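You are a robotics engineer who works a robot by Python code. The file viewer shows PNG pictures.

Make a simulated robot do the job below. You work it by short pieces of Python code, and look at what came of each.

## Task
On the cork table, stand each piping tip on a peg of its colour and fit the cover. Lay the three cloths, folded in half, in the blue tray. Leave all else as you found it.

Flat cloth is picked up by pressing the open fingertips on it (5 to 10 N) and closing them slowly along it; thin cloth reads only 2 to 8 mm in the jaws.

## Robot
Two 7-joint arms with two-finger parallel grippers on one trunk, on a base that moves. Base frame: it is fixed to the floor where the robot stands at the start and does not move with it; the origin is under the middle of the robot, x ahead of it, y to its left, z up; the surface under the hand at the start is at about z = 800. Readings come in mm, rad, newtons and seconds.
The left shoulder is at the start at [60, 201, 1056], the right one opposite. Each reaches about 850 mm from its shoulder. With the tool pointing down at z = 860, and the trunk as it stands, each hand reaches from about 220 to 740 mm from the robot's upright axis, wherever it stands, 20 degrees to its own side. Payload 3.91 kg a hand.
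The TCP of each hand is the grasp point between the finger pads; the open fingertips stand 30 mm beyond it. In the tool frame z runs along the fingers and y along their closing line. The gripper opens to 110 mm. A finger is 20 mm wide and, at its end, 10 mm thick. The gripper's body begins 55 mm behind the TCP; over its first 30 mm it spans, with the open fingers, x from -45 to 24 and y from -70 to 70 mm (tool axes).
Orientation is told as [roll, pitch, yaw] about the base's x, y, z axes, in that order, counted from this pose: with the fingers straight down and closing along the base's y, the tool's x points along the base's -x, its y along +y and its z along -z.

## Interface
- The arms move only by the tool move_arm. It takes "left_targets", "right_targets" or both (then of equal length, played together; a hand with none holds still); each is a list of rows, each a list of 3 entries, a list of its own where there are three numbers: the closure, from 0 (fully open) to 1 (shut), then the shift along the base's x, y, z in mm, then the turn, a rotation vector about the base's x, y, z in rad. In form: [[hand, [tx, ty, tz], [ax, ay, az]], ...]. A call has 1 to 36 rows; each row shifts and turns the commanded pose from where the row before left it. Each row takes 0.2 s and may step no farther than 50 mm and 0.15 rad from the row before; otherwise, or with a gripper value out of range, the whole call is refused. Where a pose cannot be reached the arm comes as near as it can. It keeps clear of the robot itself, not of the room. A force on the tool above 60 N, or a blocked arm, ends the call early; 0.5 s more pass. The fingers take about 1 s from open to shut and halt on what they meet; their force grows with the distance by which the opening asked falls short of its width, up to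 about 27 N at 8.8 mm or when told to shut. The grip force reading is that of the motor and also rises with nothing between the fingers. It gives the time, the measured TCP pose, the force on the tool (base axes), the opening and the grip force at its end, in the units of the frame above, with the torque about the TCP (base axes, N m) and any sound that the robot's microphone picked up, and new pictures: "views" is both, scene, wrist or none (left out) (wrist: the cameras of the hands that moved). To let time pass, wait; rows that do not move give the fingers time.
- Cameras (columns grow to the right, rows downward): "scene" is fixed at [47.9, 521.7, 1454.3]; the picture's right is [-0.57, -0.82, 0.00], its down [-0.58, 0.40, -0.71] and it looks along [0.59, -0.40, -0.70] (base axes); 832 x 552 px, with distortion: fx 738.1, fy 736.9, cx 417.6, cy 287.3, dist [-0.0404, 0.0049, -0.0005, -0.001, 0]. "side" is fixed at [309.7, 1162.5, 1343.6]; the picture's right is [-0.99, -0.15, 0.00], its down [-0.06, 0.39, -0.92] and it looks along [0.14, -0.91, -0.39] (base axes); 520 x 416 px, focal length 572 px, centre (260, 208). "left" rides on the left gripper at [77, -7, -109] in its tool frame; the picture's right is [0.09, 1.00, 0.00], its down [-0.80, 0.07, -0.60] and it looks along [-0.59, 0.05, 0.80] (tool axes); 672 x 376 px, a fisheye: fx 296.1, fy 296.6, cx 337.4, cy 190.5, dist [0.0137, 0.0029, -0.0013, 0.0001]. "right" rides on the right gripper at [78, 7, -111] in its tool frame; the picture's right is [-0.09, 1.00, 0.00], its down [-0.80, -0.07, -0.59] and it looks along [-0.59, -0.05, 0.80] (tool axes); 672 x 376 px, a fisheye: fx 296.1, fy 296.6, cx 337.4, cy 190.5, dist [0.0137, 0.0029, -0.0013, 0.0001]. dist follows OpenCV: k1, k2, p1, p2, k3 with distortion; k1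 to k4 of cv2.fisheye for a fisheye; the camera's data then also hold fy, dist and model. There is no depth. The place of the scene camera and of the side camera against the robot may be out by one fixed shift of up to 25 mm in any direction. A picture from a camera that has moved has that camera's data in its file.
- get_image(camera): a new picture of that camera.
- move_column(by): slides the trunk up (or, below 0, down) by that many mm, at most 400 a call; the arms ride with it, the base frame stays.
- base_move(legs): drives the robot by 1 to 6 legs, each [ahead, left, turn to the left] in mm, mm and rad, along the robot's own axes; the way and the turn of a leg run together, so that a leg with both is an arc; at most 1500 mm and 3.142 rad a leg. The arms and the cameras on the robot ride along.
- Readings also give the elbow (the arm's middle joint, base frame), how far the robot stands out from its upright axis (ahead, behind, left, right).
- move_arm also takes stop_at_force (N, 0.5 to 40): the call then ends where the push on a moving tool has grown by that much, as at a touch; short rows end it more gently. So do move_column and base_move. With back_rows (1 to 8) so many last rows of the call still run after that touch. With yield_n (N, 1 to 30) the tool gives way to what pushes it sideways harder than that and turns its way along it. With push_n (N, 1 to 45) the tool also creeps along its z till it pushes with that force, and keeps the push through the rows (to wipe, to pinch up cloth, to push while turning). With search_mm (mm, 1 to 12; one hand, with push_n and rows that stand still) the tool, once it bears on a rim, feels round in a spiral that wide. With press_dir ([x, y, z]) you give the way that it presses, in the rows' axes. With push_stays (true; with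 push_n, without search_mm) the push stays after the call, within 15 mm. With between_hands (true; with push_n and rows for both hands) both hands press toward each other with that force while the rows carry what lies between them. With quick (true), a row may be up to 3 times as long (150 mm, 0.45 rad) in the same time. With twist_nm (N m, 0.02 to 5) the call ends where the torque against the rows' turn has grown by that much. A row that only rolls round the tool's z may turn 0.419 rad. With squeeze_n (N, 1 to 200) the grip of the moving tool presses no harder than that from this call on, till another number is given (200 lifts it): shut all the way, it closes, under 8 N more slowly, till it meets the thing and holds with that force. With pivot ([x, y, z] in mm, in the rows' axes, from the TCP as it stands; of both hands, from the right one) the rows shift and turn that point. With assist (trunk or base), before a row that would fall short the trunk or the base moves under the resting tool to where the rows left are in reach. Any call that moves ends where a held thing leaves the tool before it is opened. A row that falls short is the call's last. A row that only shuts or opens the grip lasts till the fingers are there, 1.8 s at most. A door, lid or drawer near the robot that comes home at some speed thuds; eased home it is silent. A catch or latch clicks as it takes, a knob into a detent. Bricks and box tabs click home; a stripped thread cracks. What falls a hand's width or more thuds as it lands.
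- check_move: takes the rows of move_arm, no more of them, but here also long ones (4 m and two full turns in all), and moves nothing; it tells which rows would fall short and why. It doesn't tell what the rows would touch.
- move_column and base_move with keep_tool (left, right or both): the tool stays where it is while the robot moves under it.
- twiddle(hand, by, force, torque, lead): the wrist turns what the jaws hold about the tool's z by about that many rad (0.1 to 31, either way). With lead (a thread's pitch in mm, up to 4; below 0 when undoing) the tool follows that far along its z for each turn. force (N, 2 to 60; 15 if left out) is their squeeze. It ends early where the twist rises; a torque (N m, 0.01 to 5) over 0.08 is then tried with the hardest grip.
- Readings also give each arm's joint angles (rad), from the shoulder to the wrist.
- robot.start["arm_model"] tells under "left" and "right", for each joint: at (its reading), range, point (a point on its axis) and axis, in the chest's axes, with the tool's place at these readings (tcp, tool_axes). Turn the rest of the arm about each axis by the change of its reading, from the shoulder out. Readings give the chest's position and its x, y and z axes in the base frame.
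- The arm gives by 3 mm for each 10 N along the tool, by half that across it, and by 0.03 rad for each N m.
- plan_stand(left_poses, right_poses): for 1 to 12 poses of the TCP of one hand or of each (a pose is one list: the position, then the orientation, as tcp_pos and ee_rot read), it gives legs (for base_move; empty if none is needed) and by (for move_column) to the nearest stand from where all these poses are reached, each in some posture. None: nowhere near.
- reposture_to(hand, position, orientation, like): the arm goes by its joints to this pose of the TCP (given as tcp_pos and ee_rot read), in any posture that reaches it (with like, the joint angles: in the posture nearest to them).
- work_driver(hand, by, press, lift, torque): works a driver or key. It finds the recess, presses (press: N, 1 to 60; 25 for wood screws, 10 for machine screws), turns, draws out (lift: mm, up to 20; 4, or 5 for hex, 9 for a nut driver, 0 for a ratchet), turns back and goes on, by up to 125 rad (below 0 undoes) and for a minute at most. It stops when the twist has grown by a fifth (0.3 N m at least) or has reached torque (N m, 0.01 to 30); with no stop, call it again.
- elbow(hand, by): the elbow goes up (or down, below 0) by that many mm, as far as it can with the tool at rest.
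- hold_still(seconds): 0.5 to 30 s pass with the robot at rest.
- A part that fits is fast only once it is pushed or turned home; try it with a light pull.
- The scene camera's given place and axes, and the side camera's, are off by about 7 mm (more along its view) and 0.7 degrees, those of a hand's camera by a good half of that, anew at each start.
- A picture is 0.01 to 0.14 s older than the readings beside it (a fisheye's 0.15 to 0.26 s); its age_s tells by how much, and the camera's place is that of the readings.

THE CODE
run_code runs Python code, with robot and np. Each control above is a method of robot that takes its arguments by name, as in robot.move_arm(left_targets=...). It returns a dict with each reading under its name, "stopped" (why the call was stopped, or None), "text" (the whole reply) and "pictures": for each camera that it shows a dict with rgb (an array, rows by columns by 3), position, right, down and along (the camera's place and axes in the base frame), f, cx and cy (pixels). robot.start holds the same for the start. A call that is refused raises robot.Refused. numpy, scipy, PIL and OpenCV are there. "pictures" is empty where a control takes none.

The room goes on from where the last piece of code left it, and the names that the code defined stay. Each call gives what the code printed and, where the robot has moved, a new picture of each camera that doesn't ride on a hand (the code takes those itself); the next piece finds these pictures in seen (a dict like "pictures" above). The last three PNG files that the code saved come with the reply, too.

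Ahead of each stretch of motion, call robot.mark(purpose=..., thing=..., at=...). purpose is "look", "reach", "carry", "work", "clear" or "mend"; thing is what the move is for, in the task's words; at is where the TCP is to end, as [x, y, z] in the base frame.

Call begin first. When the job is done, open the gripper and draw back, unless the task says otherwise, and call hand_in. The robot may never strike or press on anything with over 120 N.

Request:
begin()

```text
The code runs in /workdir/runs/start0.
time: 0.0
left_tcp_pos: [487.1, 322.3, 1053.4]
left_ee_rot: [0.0, 0.002, 0.001]
left_ft_force: [-0.2, 0.4, -0.3]
left_ft_torque: [-0.03, -0.04, 0.0]
left_opening: 109.9
left_grip_force: 0.1
left_joint angles: [0.084, 0.38, -0.024, 1.454, -0.353, 1.285, -0.01]
left_elbow: [187.9, 318.8, 1345.6]
right_tcp_pos: [369.9, -73.8, 1022.9]
right_ee_rot: [0.001, 0.001, 0.0]
right_ft_force: [-0.8, 0.7, -0.3]
right_ft_torque: [0.01, 0.0, 0.01]
right_opening: 110.1
right_grip_force: 0.0
right_joint angles: [-0.496, 0.351, 0.037, 1.915, -0.354, 1.087, 0.73]
right_elbow: [162.8, -259.5, 1372.8]
trunk travel left (down, up): [-500.0, 90.0]
robot x, y, heading: [2.0, 2.2, -0.003]
stands out: [531.0, 287.0, 393.0, 328.0]
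chest position: [2.7, -1.1, 1056.3]
chest axes: [[1.0, 0.0, -0.0017], [0.0, 1.0, -0.0005], [0.0017, 0.0005, 1.0]]
at 0 s; pictures: scene, side
```

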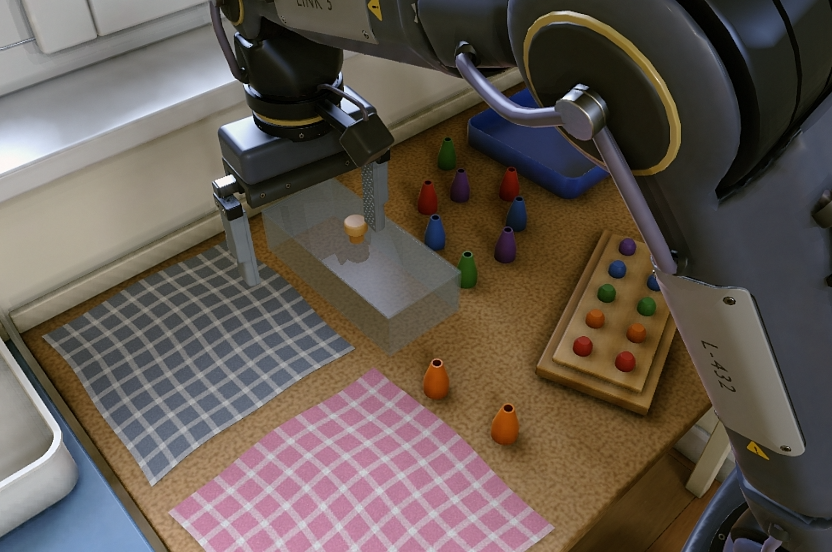

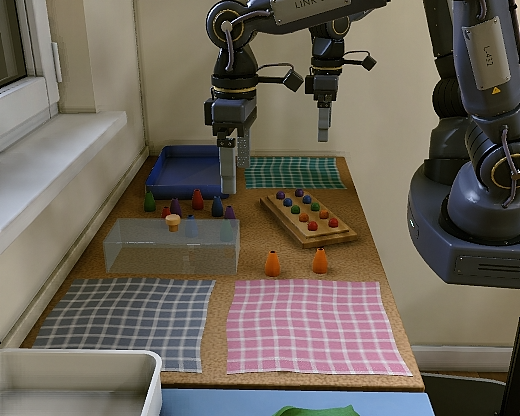

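```python
import numpy as np, cv2
from PIL import Image
print(robot.start.keys())
for k,v in robot.start.items():
    if k not in ('pictures','text'): print(k, v)
P={}
for c in ['scene','side','left','right']:
    r=robot.get_image(camera=c)
    p=r['pictures'][c]
    P[c]=p
    print(c,{k:v for k,v in p.items() if k!='rgb'})
def save(im,name,s=1):
    im=np.asarray(im)
    if s!=1: im=cv2.resize(im,None,fx=s,fy=s,interpolation=cv2.INTER_CUBIC)
    Image.fromarray(im).save(name)
save(P['left']['rgb'],'l.png',2);save(P['right']['rgb'],'r.png',2);save(P['side']['rgb'],'s.png',3)
```

```text
dict_keys(['stopped', 'text', 'time', 'left_tcp_pos', 'left_ee_rot', 'left_ft_force', 'left_ft_torque', 'left_opening', 'left_grip_force', 'left_joint angles', 'left_elbow', 'right_tcp_pos', 'right_ee_rot', 'right_ft_force', 'right_ft_torque', 'right_opening', 'right_grip_force', 'right_joint angles', 'right_elbow', 'trunk travel left (down, up)', 'robot x, y, heading', 'stands out', 'chest position', 'chest axes', 'pictures', 'arm_model'])
stopped None
time 0.0
left_tcp_pos [487.1, 322.3, 1053.4]
left_ee_rot [0.0, 0.002, 0.001]
left_ft_force [-0.2, 0.4, -0.3]
left_ft_torque [-0.03, -0.04, 0.0]
left_opening 109.9
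left_grip_force 0.1
left_joint angles [0.084, 0.38, -0.024, 1.454, -0.353, 1.285, -0.01]
left_elbow [187.9, 318.8, 1345.6]
right_tcp_pos [369.9, -73.8, 1022.9]
right_ee_rot [0.001, 0.001, 0.0]
right_ft_force [-0.8, 0.7, -0.3]
right_ft_torque [0.01, 0.0, 0.01]
right_opening 110.1
right_grip_force 0.0
right_joint angles [-0.496, 0.351, 0.037, 1.915, -0.354, 1.087, 0.73]
right_elbow [162.8, -259.5, 1372.8]
trunk travel left (down, up) [-500.0, 90.0]
robot x, y, heading [2.0, 2.2, -0.003]
stands out [531.0, 287.0, 393.0, 328.0]
chest position [2.7, -1.1, 1056.3]
chest axes [[1.0, 0.0, -0.0017], [0.0, 1.0, -0.0005], [0.0017, 0.0005, 1.0]]
arm_model {'left': {'at': [0.08378, 0.38031, -0.02513, 1.45403, -0.35325, 1.28543, -0.01047], 'range': [[-2.25147, 2.25147], [-1.46608, 2.05949], [-2.56563, 2.56563], [0.03491, 2.6529], [-2.86234, 2.86234], [-2.00713, 2.00713], [-3.00197, 3.00197]], 'point': [[58.5, 145.8, -150.8], [58.2, 200.9, 0.4], [95.6, 236.1, 87.9], [182.7, 318.2, 291.9], [278.6, 319.2, 264.1], [482.3, 321.4, 204.8], [482.5, 321.4, 134.8]], 'axis': [[-0.0016, 0.3424, 0.9396], [-0.0831, 0.9363, -0.3414], [-0.3684, -0.3471, -0.8624], [-0.1064, 0.9373, -0.3318], [-0.9602, -0.0102, 0.2791], [-0.0105, 0.9999, 0.0005], [-0.0025, -0.0005, 1.0]], 'slides': [False, False, False, False, False, False, False], 'tcp': [482.8, 321.5, -0.2], 'tool_axes': [[-1.0, 0.0, -0.0025], [0.0, 1.0, 0.0005], [0.0025, 0.0005, -1.0]]}, 'right': {'at': [-0.4955, 0.35046, 0.0363, 1.9141, -0.35517, 1.08682, 0.73025], 'range': [[-2.25147, 2.25147], [-1.46608, 2.05949], [-2.56563, 2.56563], [0.03491, 2.6529], [-2.86234, 2.86234], [-2.00713, 2.00713], [-3.00197, 3.00197]], 'point': [[58.5, -146.7, -150.9], [58.2, -202.0, 0.2], [88.7, -219.1, 95.4], [159.7, -259.2, 317.5], [225.7, -200.2, 271.2], [365.8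, -74.8, 172.9], [366.0, -74.8, 102.9]], 'axis': [[0.0016, 0.3434, -0.9392], [-0.4759, 0.8263, 0.3013], [0.3004, -0.1693, 0.9387], [-0.5056, 0.8063, 0.3072], [0.6605, 0.5907, -0.4635], [-0.6671, 0.745, -0.001], [0.0023, 0.0007, -1.0]], 'slides': [False, False, False, False, False, False, False], 'tcp': [366.3, -74.7, -32.1], 'tool_axes': [[-1.0, 0.0, -0.0023], [0.0, 1.0, 0.0007], [0.0023, 0.0007, -1.0]]}}
scene {'position': array([  47.9,  521.7, 1454.3]), 'right': array([-0.5678, -0.8232,  0.    ]), 'down': array([-0.578 ,  0.3987, -0.712 ]), 'along': array([ 0.5861, -0.4043, -0.7022]), 'f': 738.1, 'cx': 417.6, 'cy': 287.3, 'fy': 736.9, 'dist': array([-0.0404,  0.0049, -0.0005, -0.001 ,  0.    ]), 'model': 'radial', 'age_s': 0.044}
side {'position': array([ 309.7, 1162.5, 1343.6]), 'right': array([-0.9879, -0.1549,  0.    ]), 'down': array([-0.0608,  0.3877, -0.9198]), 'along': array([ 0.1425, -0.9087, -0.3924]), 'f': 571.5, 'cx': 260.0, 'cy': 208.0, 'age_s': 0.044}
left {'position': array([ 409.8,  316.8, 1161.7]), 'right': array([-0.0891,  0.996 , -0.0012]), 'down': array([0.801 , 0.0723, 0.5943]), 'along': array([ 0.592 ,  0.052 , -0.8043]), 'f': 296.1, 'cx': 337.4, 'cy': 190.5, 'fy': 296.6, 'dist': array([ 0.0137,  0.0029, -0.0013,  0.0001]), 'model': 'fisheye', 'age_s': 0.174}
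right {'position': array([ 291.6,  -65.7, 1132.8]), 'right': array([ 8.820e-02,  9.961e-01, -7.000e-04]), 'down': array([ 0.8021, -0.0707,  0.593 ]), 'along': array([ 0.5907, -0.0528, -0.8052]), 'f': 296.1, 'cx': 337.4, 'cy': 190.5, 'fy': 296.6, 'dist': array([ 0.0137,  0.0029, -0.0013,  0.0001]), 'model': 'fisheye', 'age_s': 0.171}
at 0 s; pictures: l.png, r.png, s.png
```

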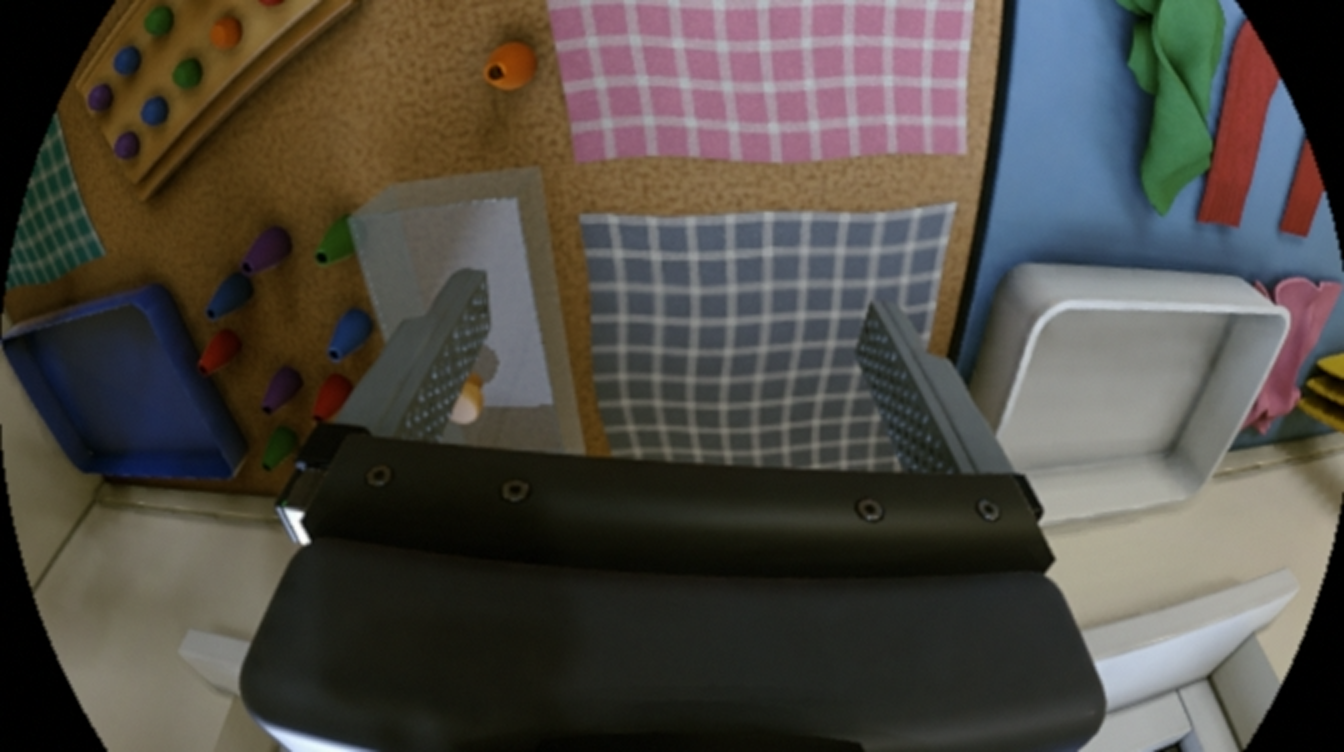

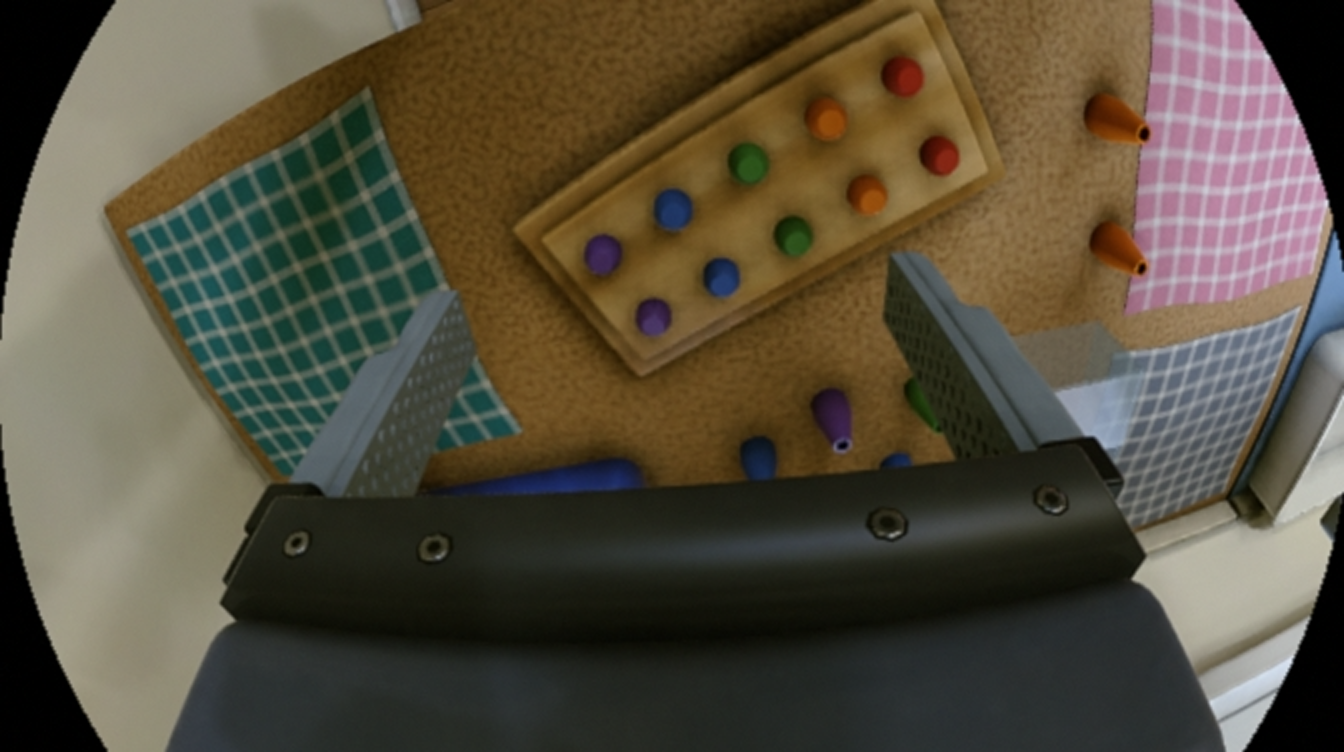

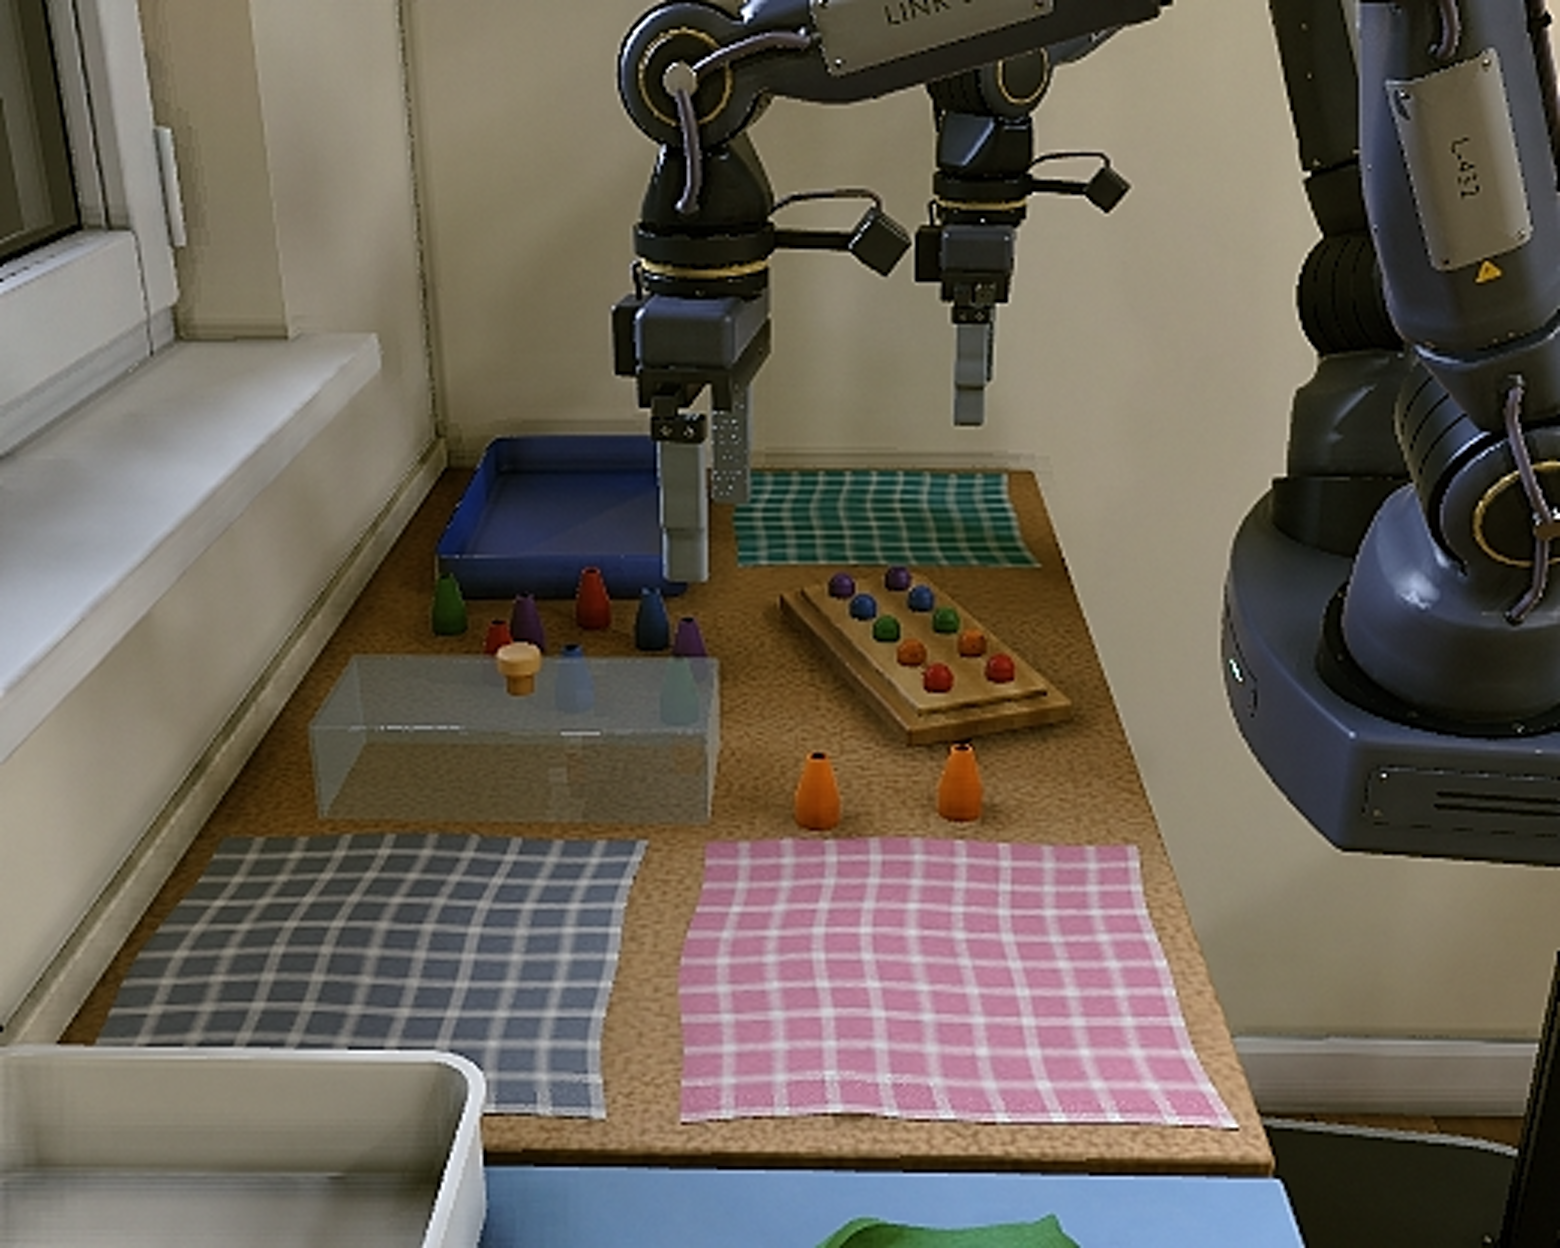

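```python
def Rof(p): return np.array([p['right'],p['down'],p['along']],float)
def proj(p,X):
    X=np.atleast_2d(np.asarray(X,float))
    c=(X-p['position'])@Rof(p).T
    fx=p['f'];fy=p.get('fy',fx)
    m=p.get('model')
    if m=='fisheye':
        r=np.hypot(c[:,0],c[:,1]);th=np.arctan2(r,c[:,2]);k=p['dist']
        td=th*(1+k[0]*th**2+k[1]*th**4+k[2]*th**6+k[3]*th**8)
        s=td/np.maximum(r,1e-9);x=c[:,0]*s;y=c[:,1]*s
    else:
        x=c[:,0]/c[:,2];y=c[:,1]/c[:,2]
        if m=='radial':
            k1,k2,p1,p2,k3=p['dist'];r2=x*x+y*y;d=1+k1*r2+k2*r2**2+k3*r2**3
            x,y=x*d+2*p1*x*y+p2*(r2+2*x*x),y*d+p1*(r2+2*y*y)+2*p2*x*y
    return np.stack([fx*x+p['cx'],fy*y+p['cy']],1)
def ray(p,uv):
    uv=np.atleast_2d(np.asarray(uv,float));fx=p['f'];fy=p.get('fy',fx)
    x=(uv[:,0]-p['cx'])/fx;y=(uv[:,1]-p['cy'])/fy;m=p.get('model')
    if m=='fisheye':
        td=np.hypot(x,y);th=td.copy();k=p['dist']
        for i in range(20): th=td/(1+k[0]*th**2+k[1]*th**4+k[2]*th**6+k[3]*th**8)
        s=np.sin(th)/np.maximum(td,1e-9);d=np.stack([x*s,y*s,np.cos(th)],1)
    else:
        if m=='radial':
            K=np.array([[fx,0,p['cx']],[0,fy,p['cy']],[0,0,1]])
            q=cv2.undistortPoints(uv.reshape(-1,1,2),K,np.array(p['dist'])).reshape(-1,2);x,y=q[:,0],q[:,1]
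        d=np.stack([x,y,np.ones_like(x)],1);d/=np.linalg.norm(d,axis=1)[:,None]
    return d@Rof(p)
def onz(p,uv,z):
    d=ray(p,uv);t=(z-p['position'][2])/d[:,2];return p['position']+d*t[:,None]
def tri(obs):
    A=np.zeros((3,3));b=np.zeros(3)
    L=[]
    for p,uv in obs:
        d=ray(p,uv)[0];M=np.eye(3)-np.outer(d,d);A+=M;b+=M@p['position'];L.append((M,p['position']))
    X=np.linalg.solve(A,b)
    return X,[round(float(np.linalg.norm(M@(X-o))),1) for M,o in L]
def ortho(p,z,xr,yr,s=2,grid=50):
    # picture: up = +x, right = -y
    xs=np.arange(xr[1],xr[0],-1/s);ys=np.arange(yr[1],yr[0],-1/s)
    Y,X=np.meshgrid(ys,xs)
    uv=proj(p,np.stack([X.ravel(),Y.ravel(),np.full(X.size,z)],1)).astype(np.float32)
    im=cv2.remap(p['rgb'],uv[:,0].reshape(X.shape),uv[:,1].reshape(X.shape),cv2.INTER_CUBIC)
    im=np.ascontiguousarray(im)
    if grid:
        ov=im.copy()
        for x in range(int(np.ceil(xr[0]/grid))*grid,int(xr[1]),grid):
            r=int((xr[1]-x)*s);cv2.line(ov,(0,r),(im.shape[1],r),(255,255,0),1)
        for y in range(int(np.ceil(yr[0]/grid))*grid,int(yr[1]),grid):
            c=int((yr[1]-y)*s);cv2.line(ov,(c,0),(c,im.shape[0]),(255,255,0),1)
        im=cv2.addWeighted(ov,.35,im,.65,0)
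        for x in range(int(np.ceil(xr[0]/grid))*grid,int(xr[1]),grid):
            r=int((xr[1]-x)*s);cv2.putText(im,str(x),(2,r-2),0,.45,(255,255,255),1)
        for y in range(int(np.ceil(yr[0]/grid))*grid,int(yr[1]),grid):
            c=int((yr[1]-y)*s);cv2.putText(im,str(y),(c+2,12),0,.45,(255,255,255),1)
    return im
def crop(p,u0,v0,u1,v1,s=4,step=20):
    im=cv2.resize(p['rgb'][v0:v1,u0:u1],None,fx=s,fy=s,interpolation=cv2.INTER_CUBIC)
    for u in range((u0//step+1)*step,u1,step):
        c=int((u-u0+.5)*s);cv2.line(im,(c,0),(c,8),(255,255,0),1);cv2.putText(im,str(u),(c-12,20),0,.4,(255,255,0),1)
    for v in range((v0//step+1)*step,v1,step):
        c=int((v-v0+.5)*s);cv2.line(im,(0,c),(8,c),(255,255,0),1);cv2.putText(im,str(v),(10,c+4),0,.4,(255,255,0),1)
    return im
P0=dict(P)
save(ortho(P['scene'],800,(150,800),(-500,550),1.4),'a.png')
save(ortho(P['right'],800,(150,800),(-500,550),1.4),'b.png')
save(ortho(P['left'],800,(150,800),(-500,550),1.4),'c.png')
```

```text
at 0 s; pictures: a.png, b.png, c.png
```

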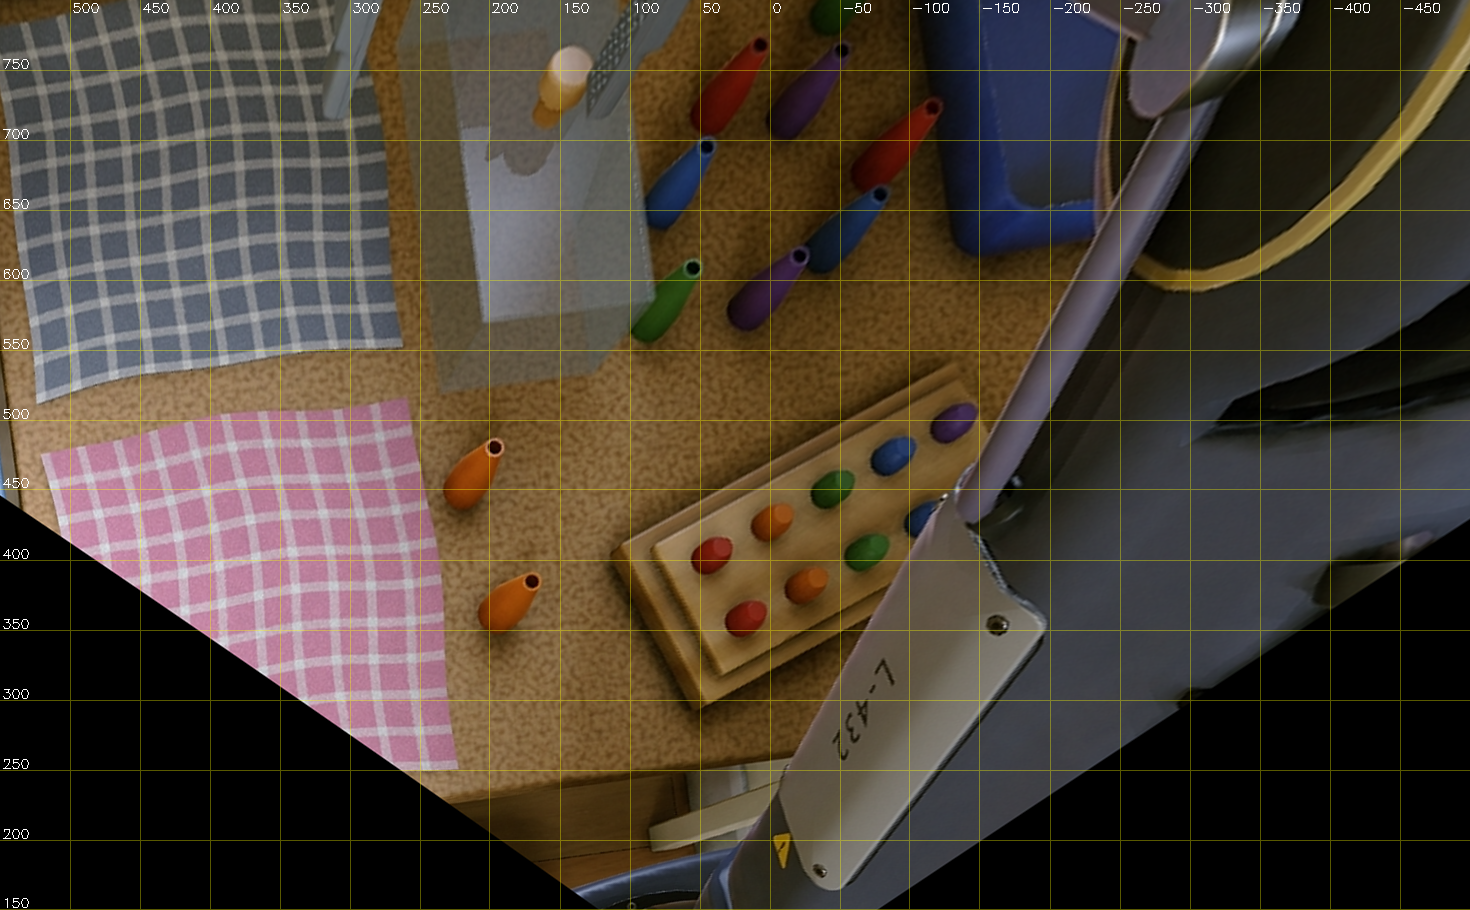

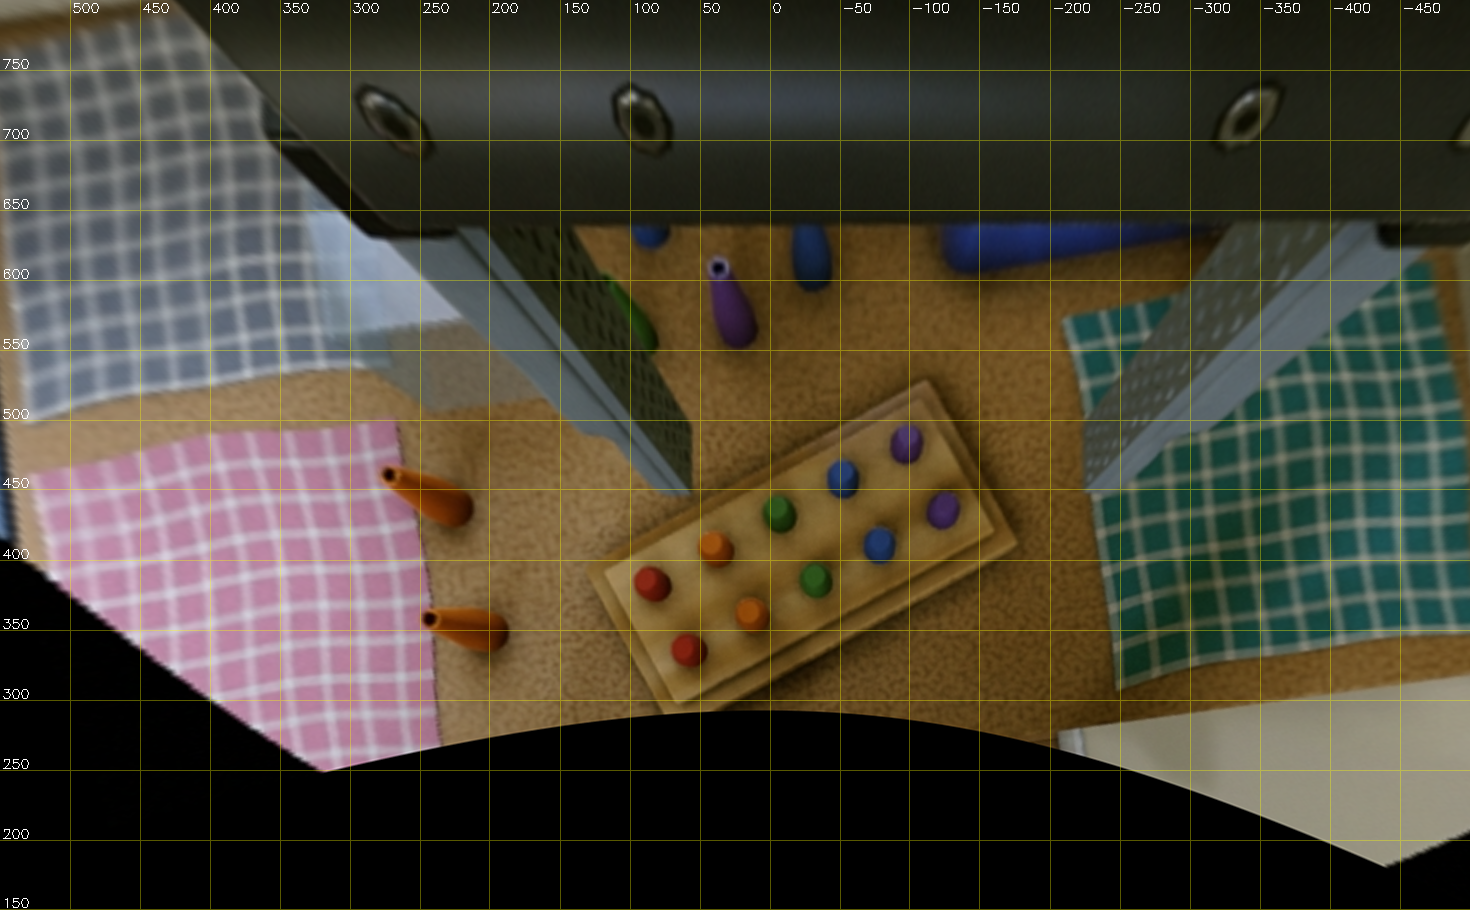

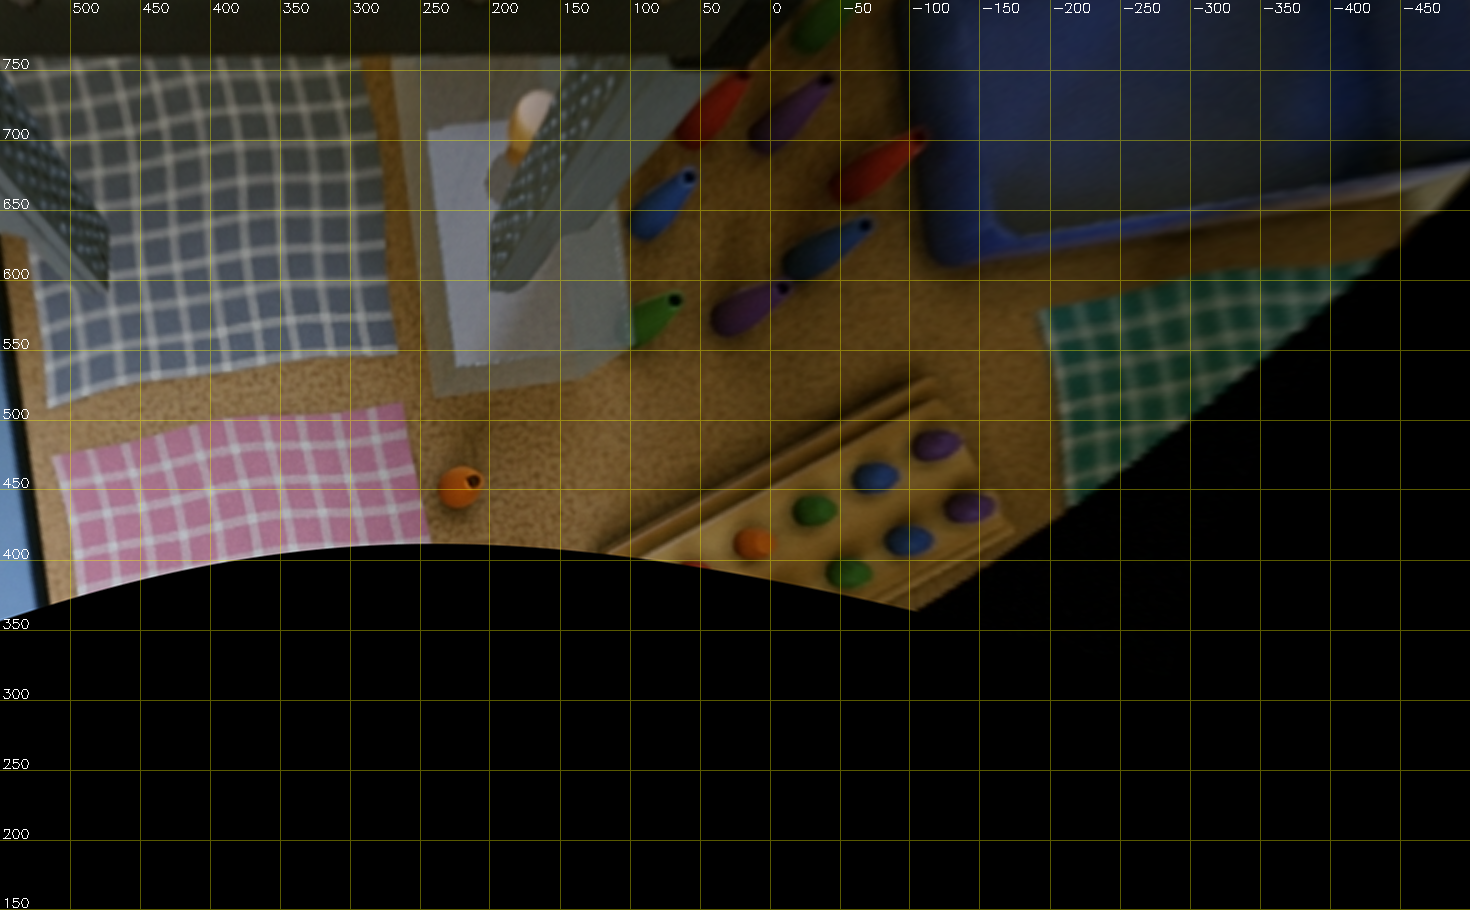

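```python
save(crop(P0['scene'],400,110,700,460,4),'a.png')
save(crop(P0['right'],240,0,600,260,4),'b.png')
save(crop(P0['left'],0,0,300,250,5),'c.png')
```

```text
at 0 s; pictures: a.png, b.png, c.png
```

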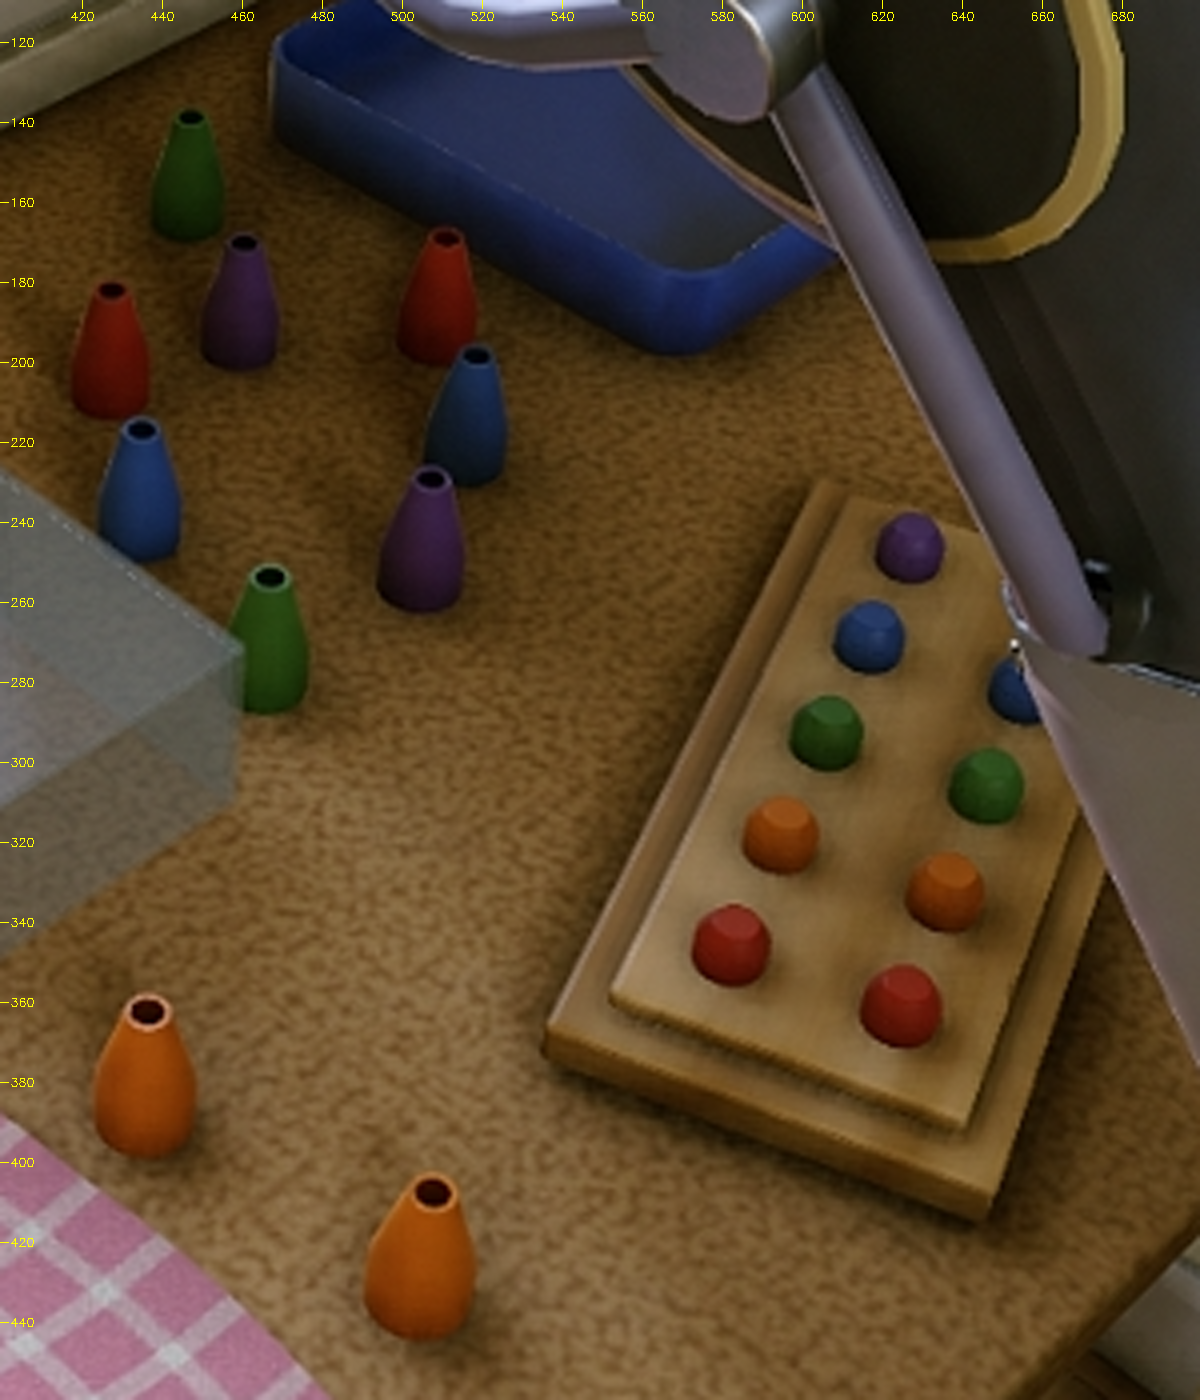

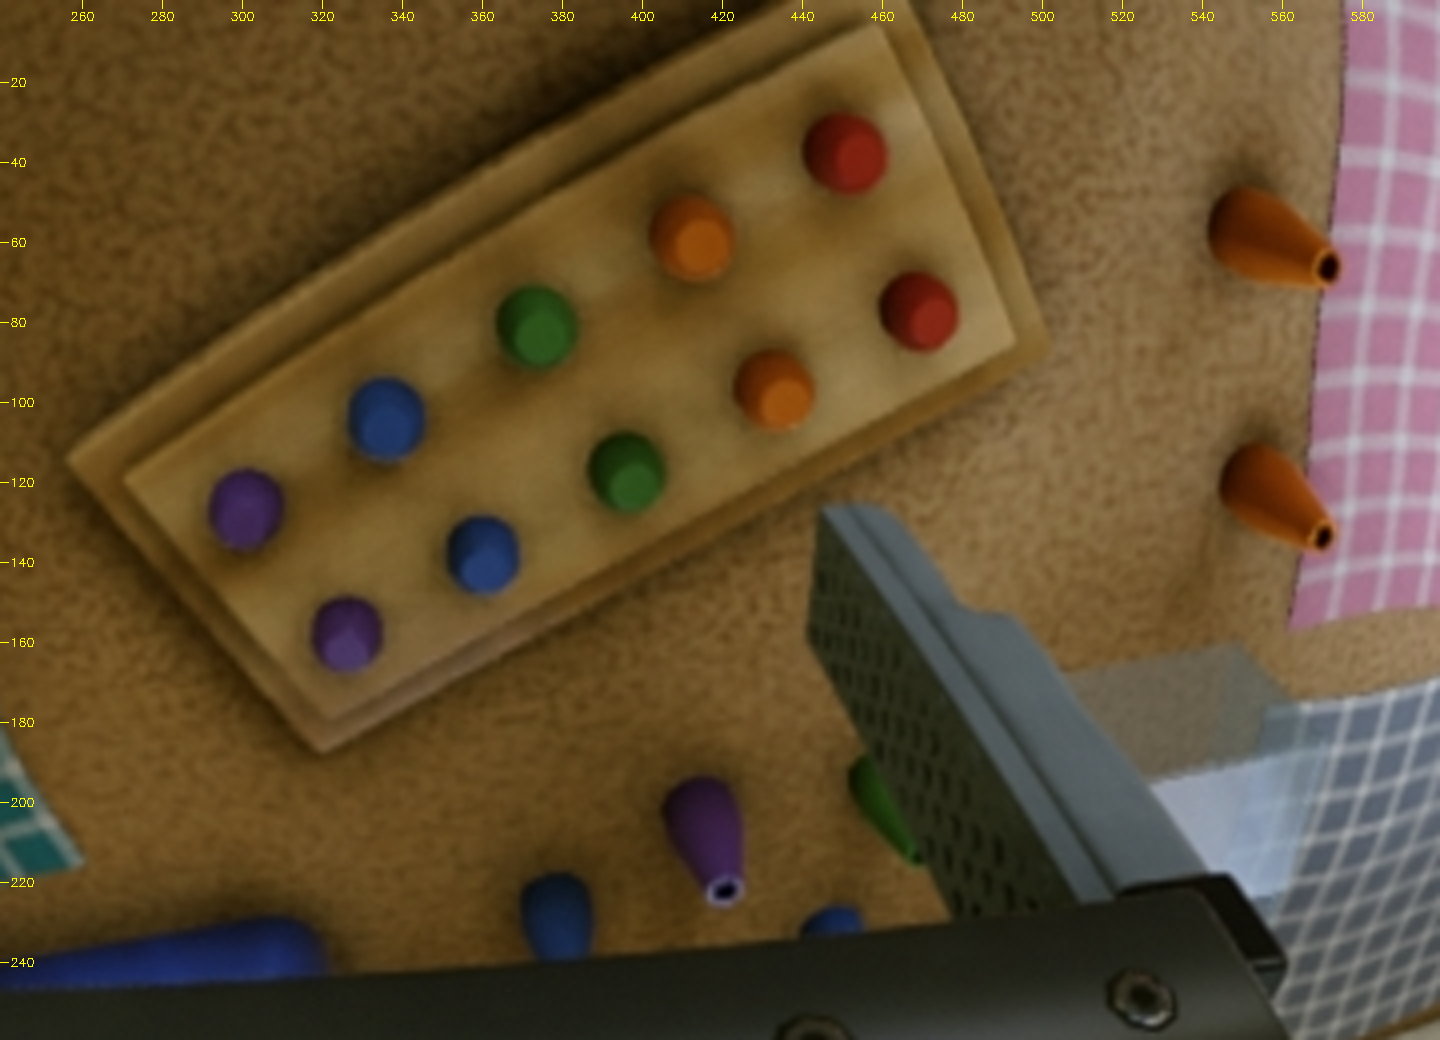

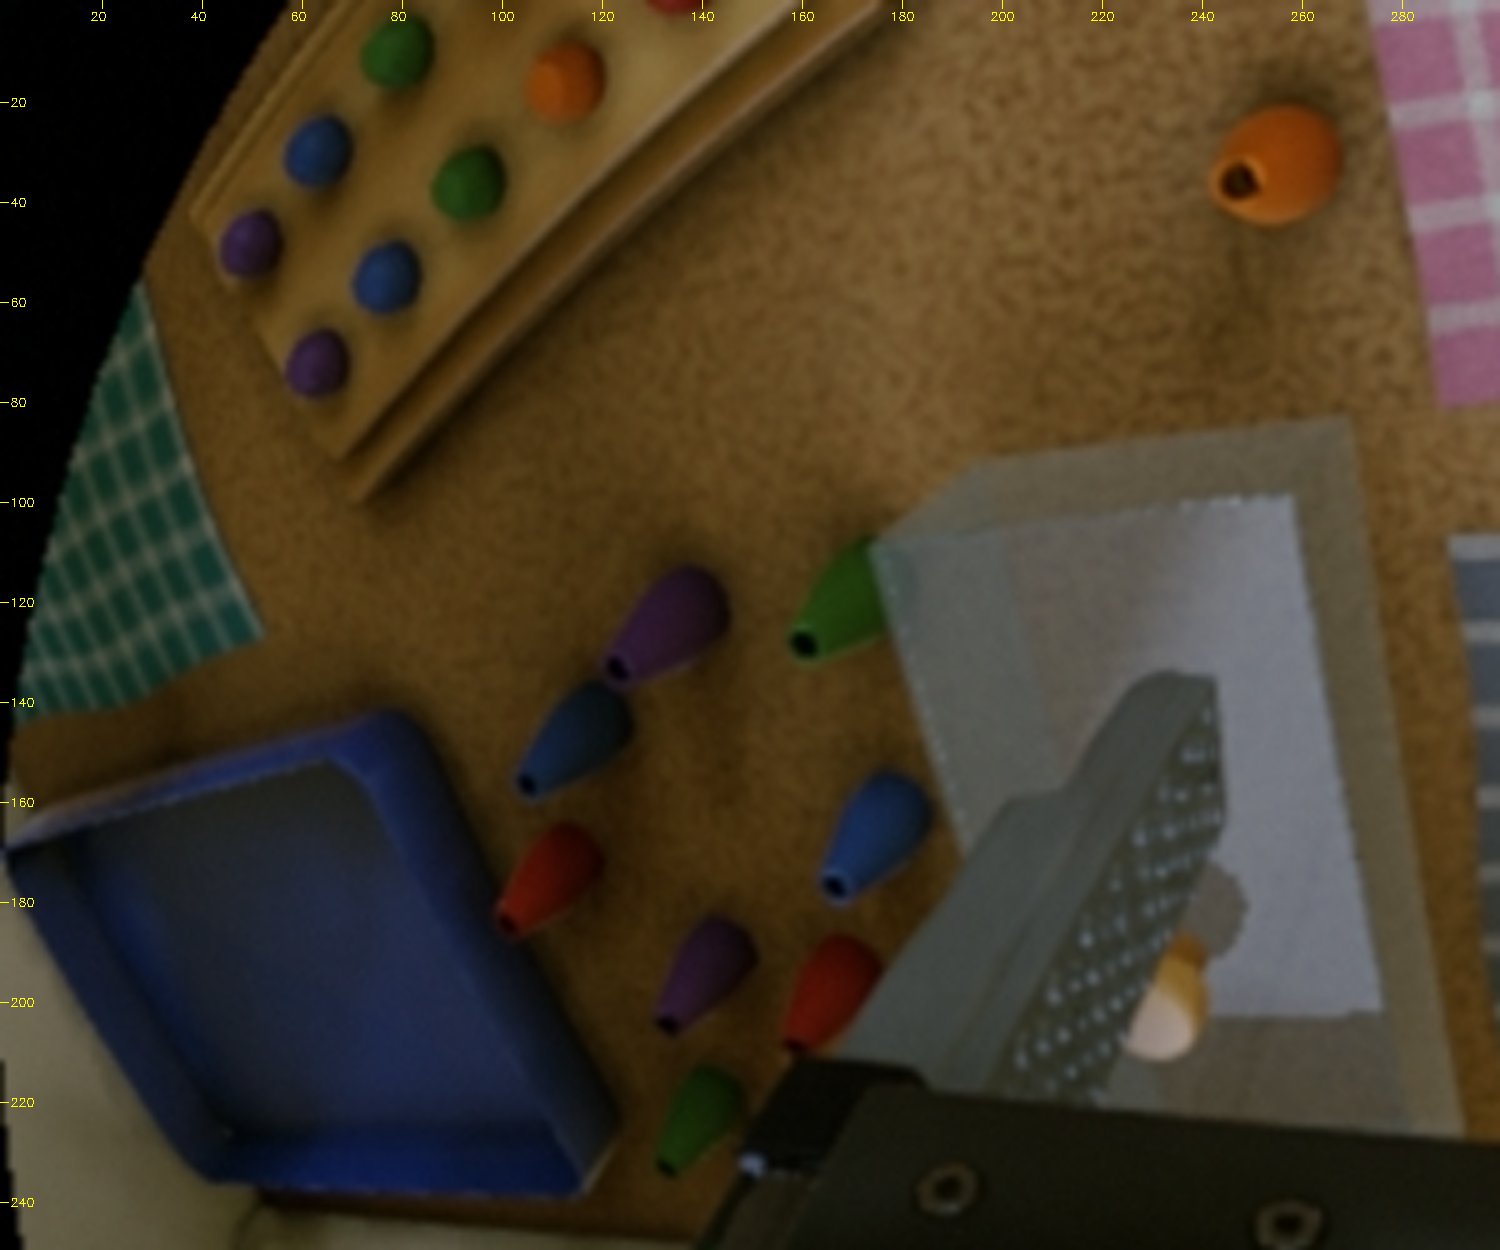

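```python
save(crop(P0['side'],90,130,380,290,5),'a.png')
save(crop(P0['scene'],190,160,480,380,5),'b.png')
save(crop(P0['left'],260,60,520,260,5),'c.png')
```

```text
at 0 s; pictures: a.png, b.png, c.png
```

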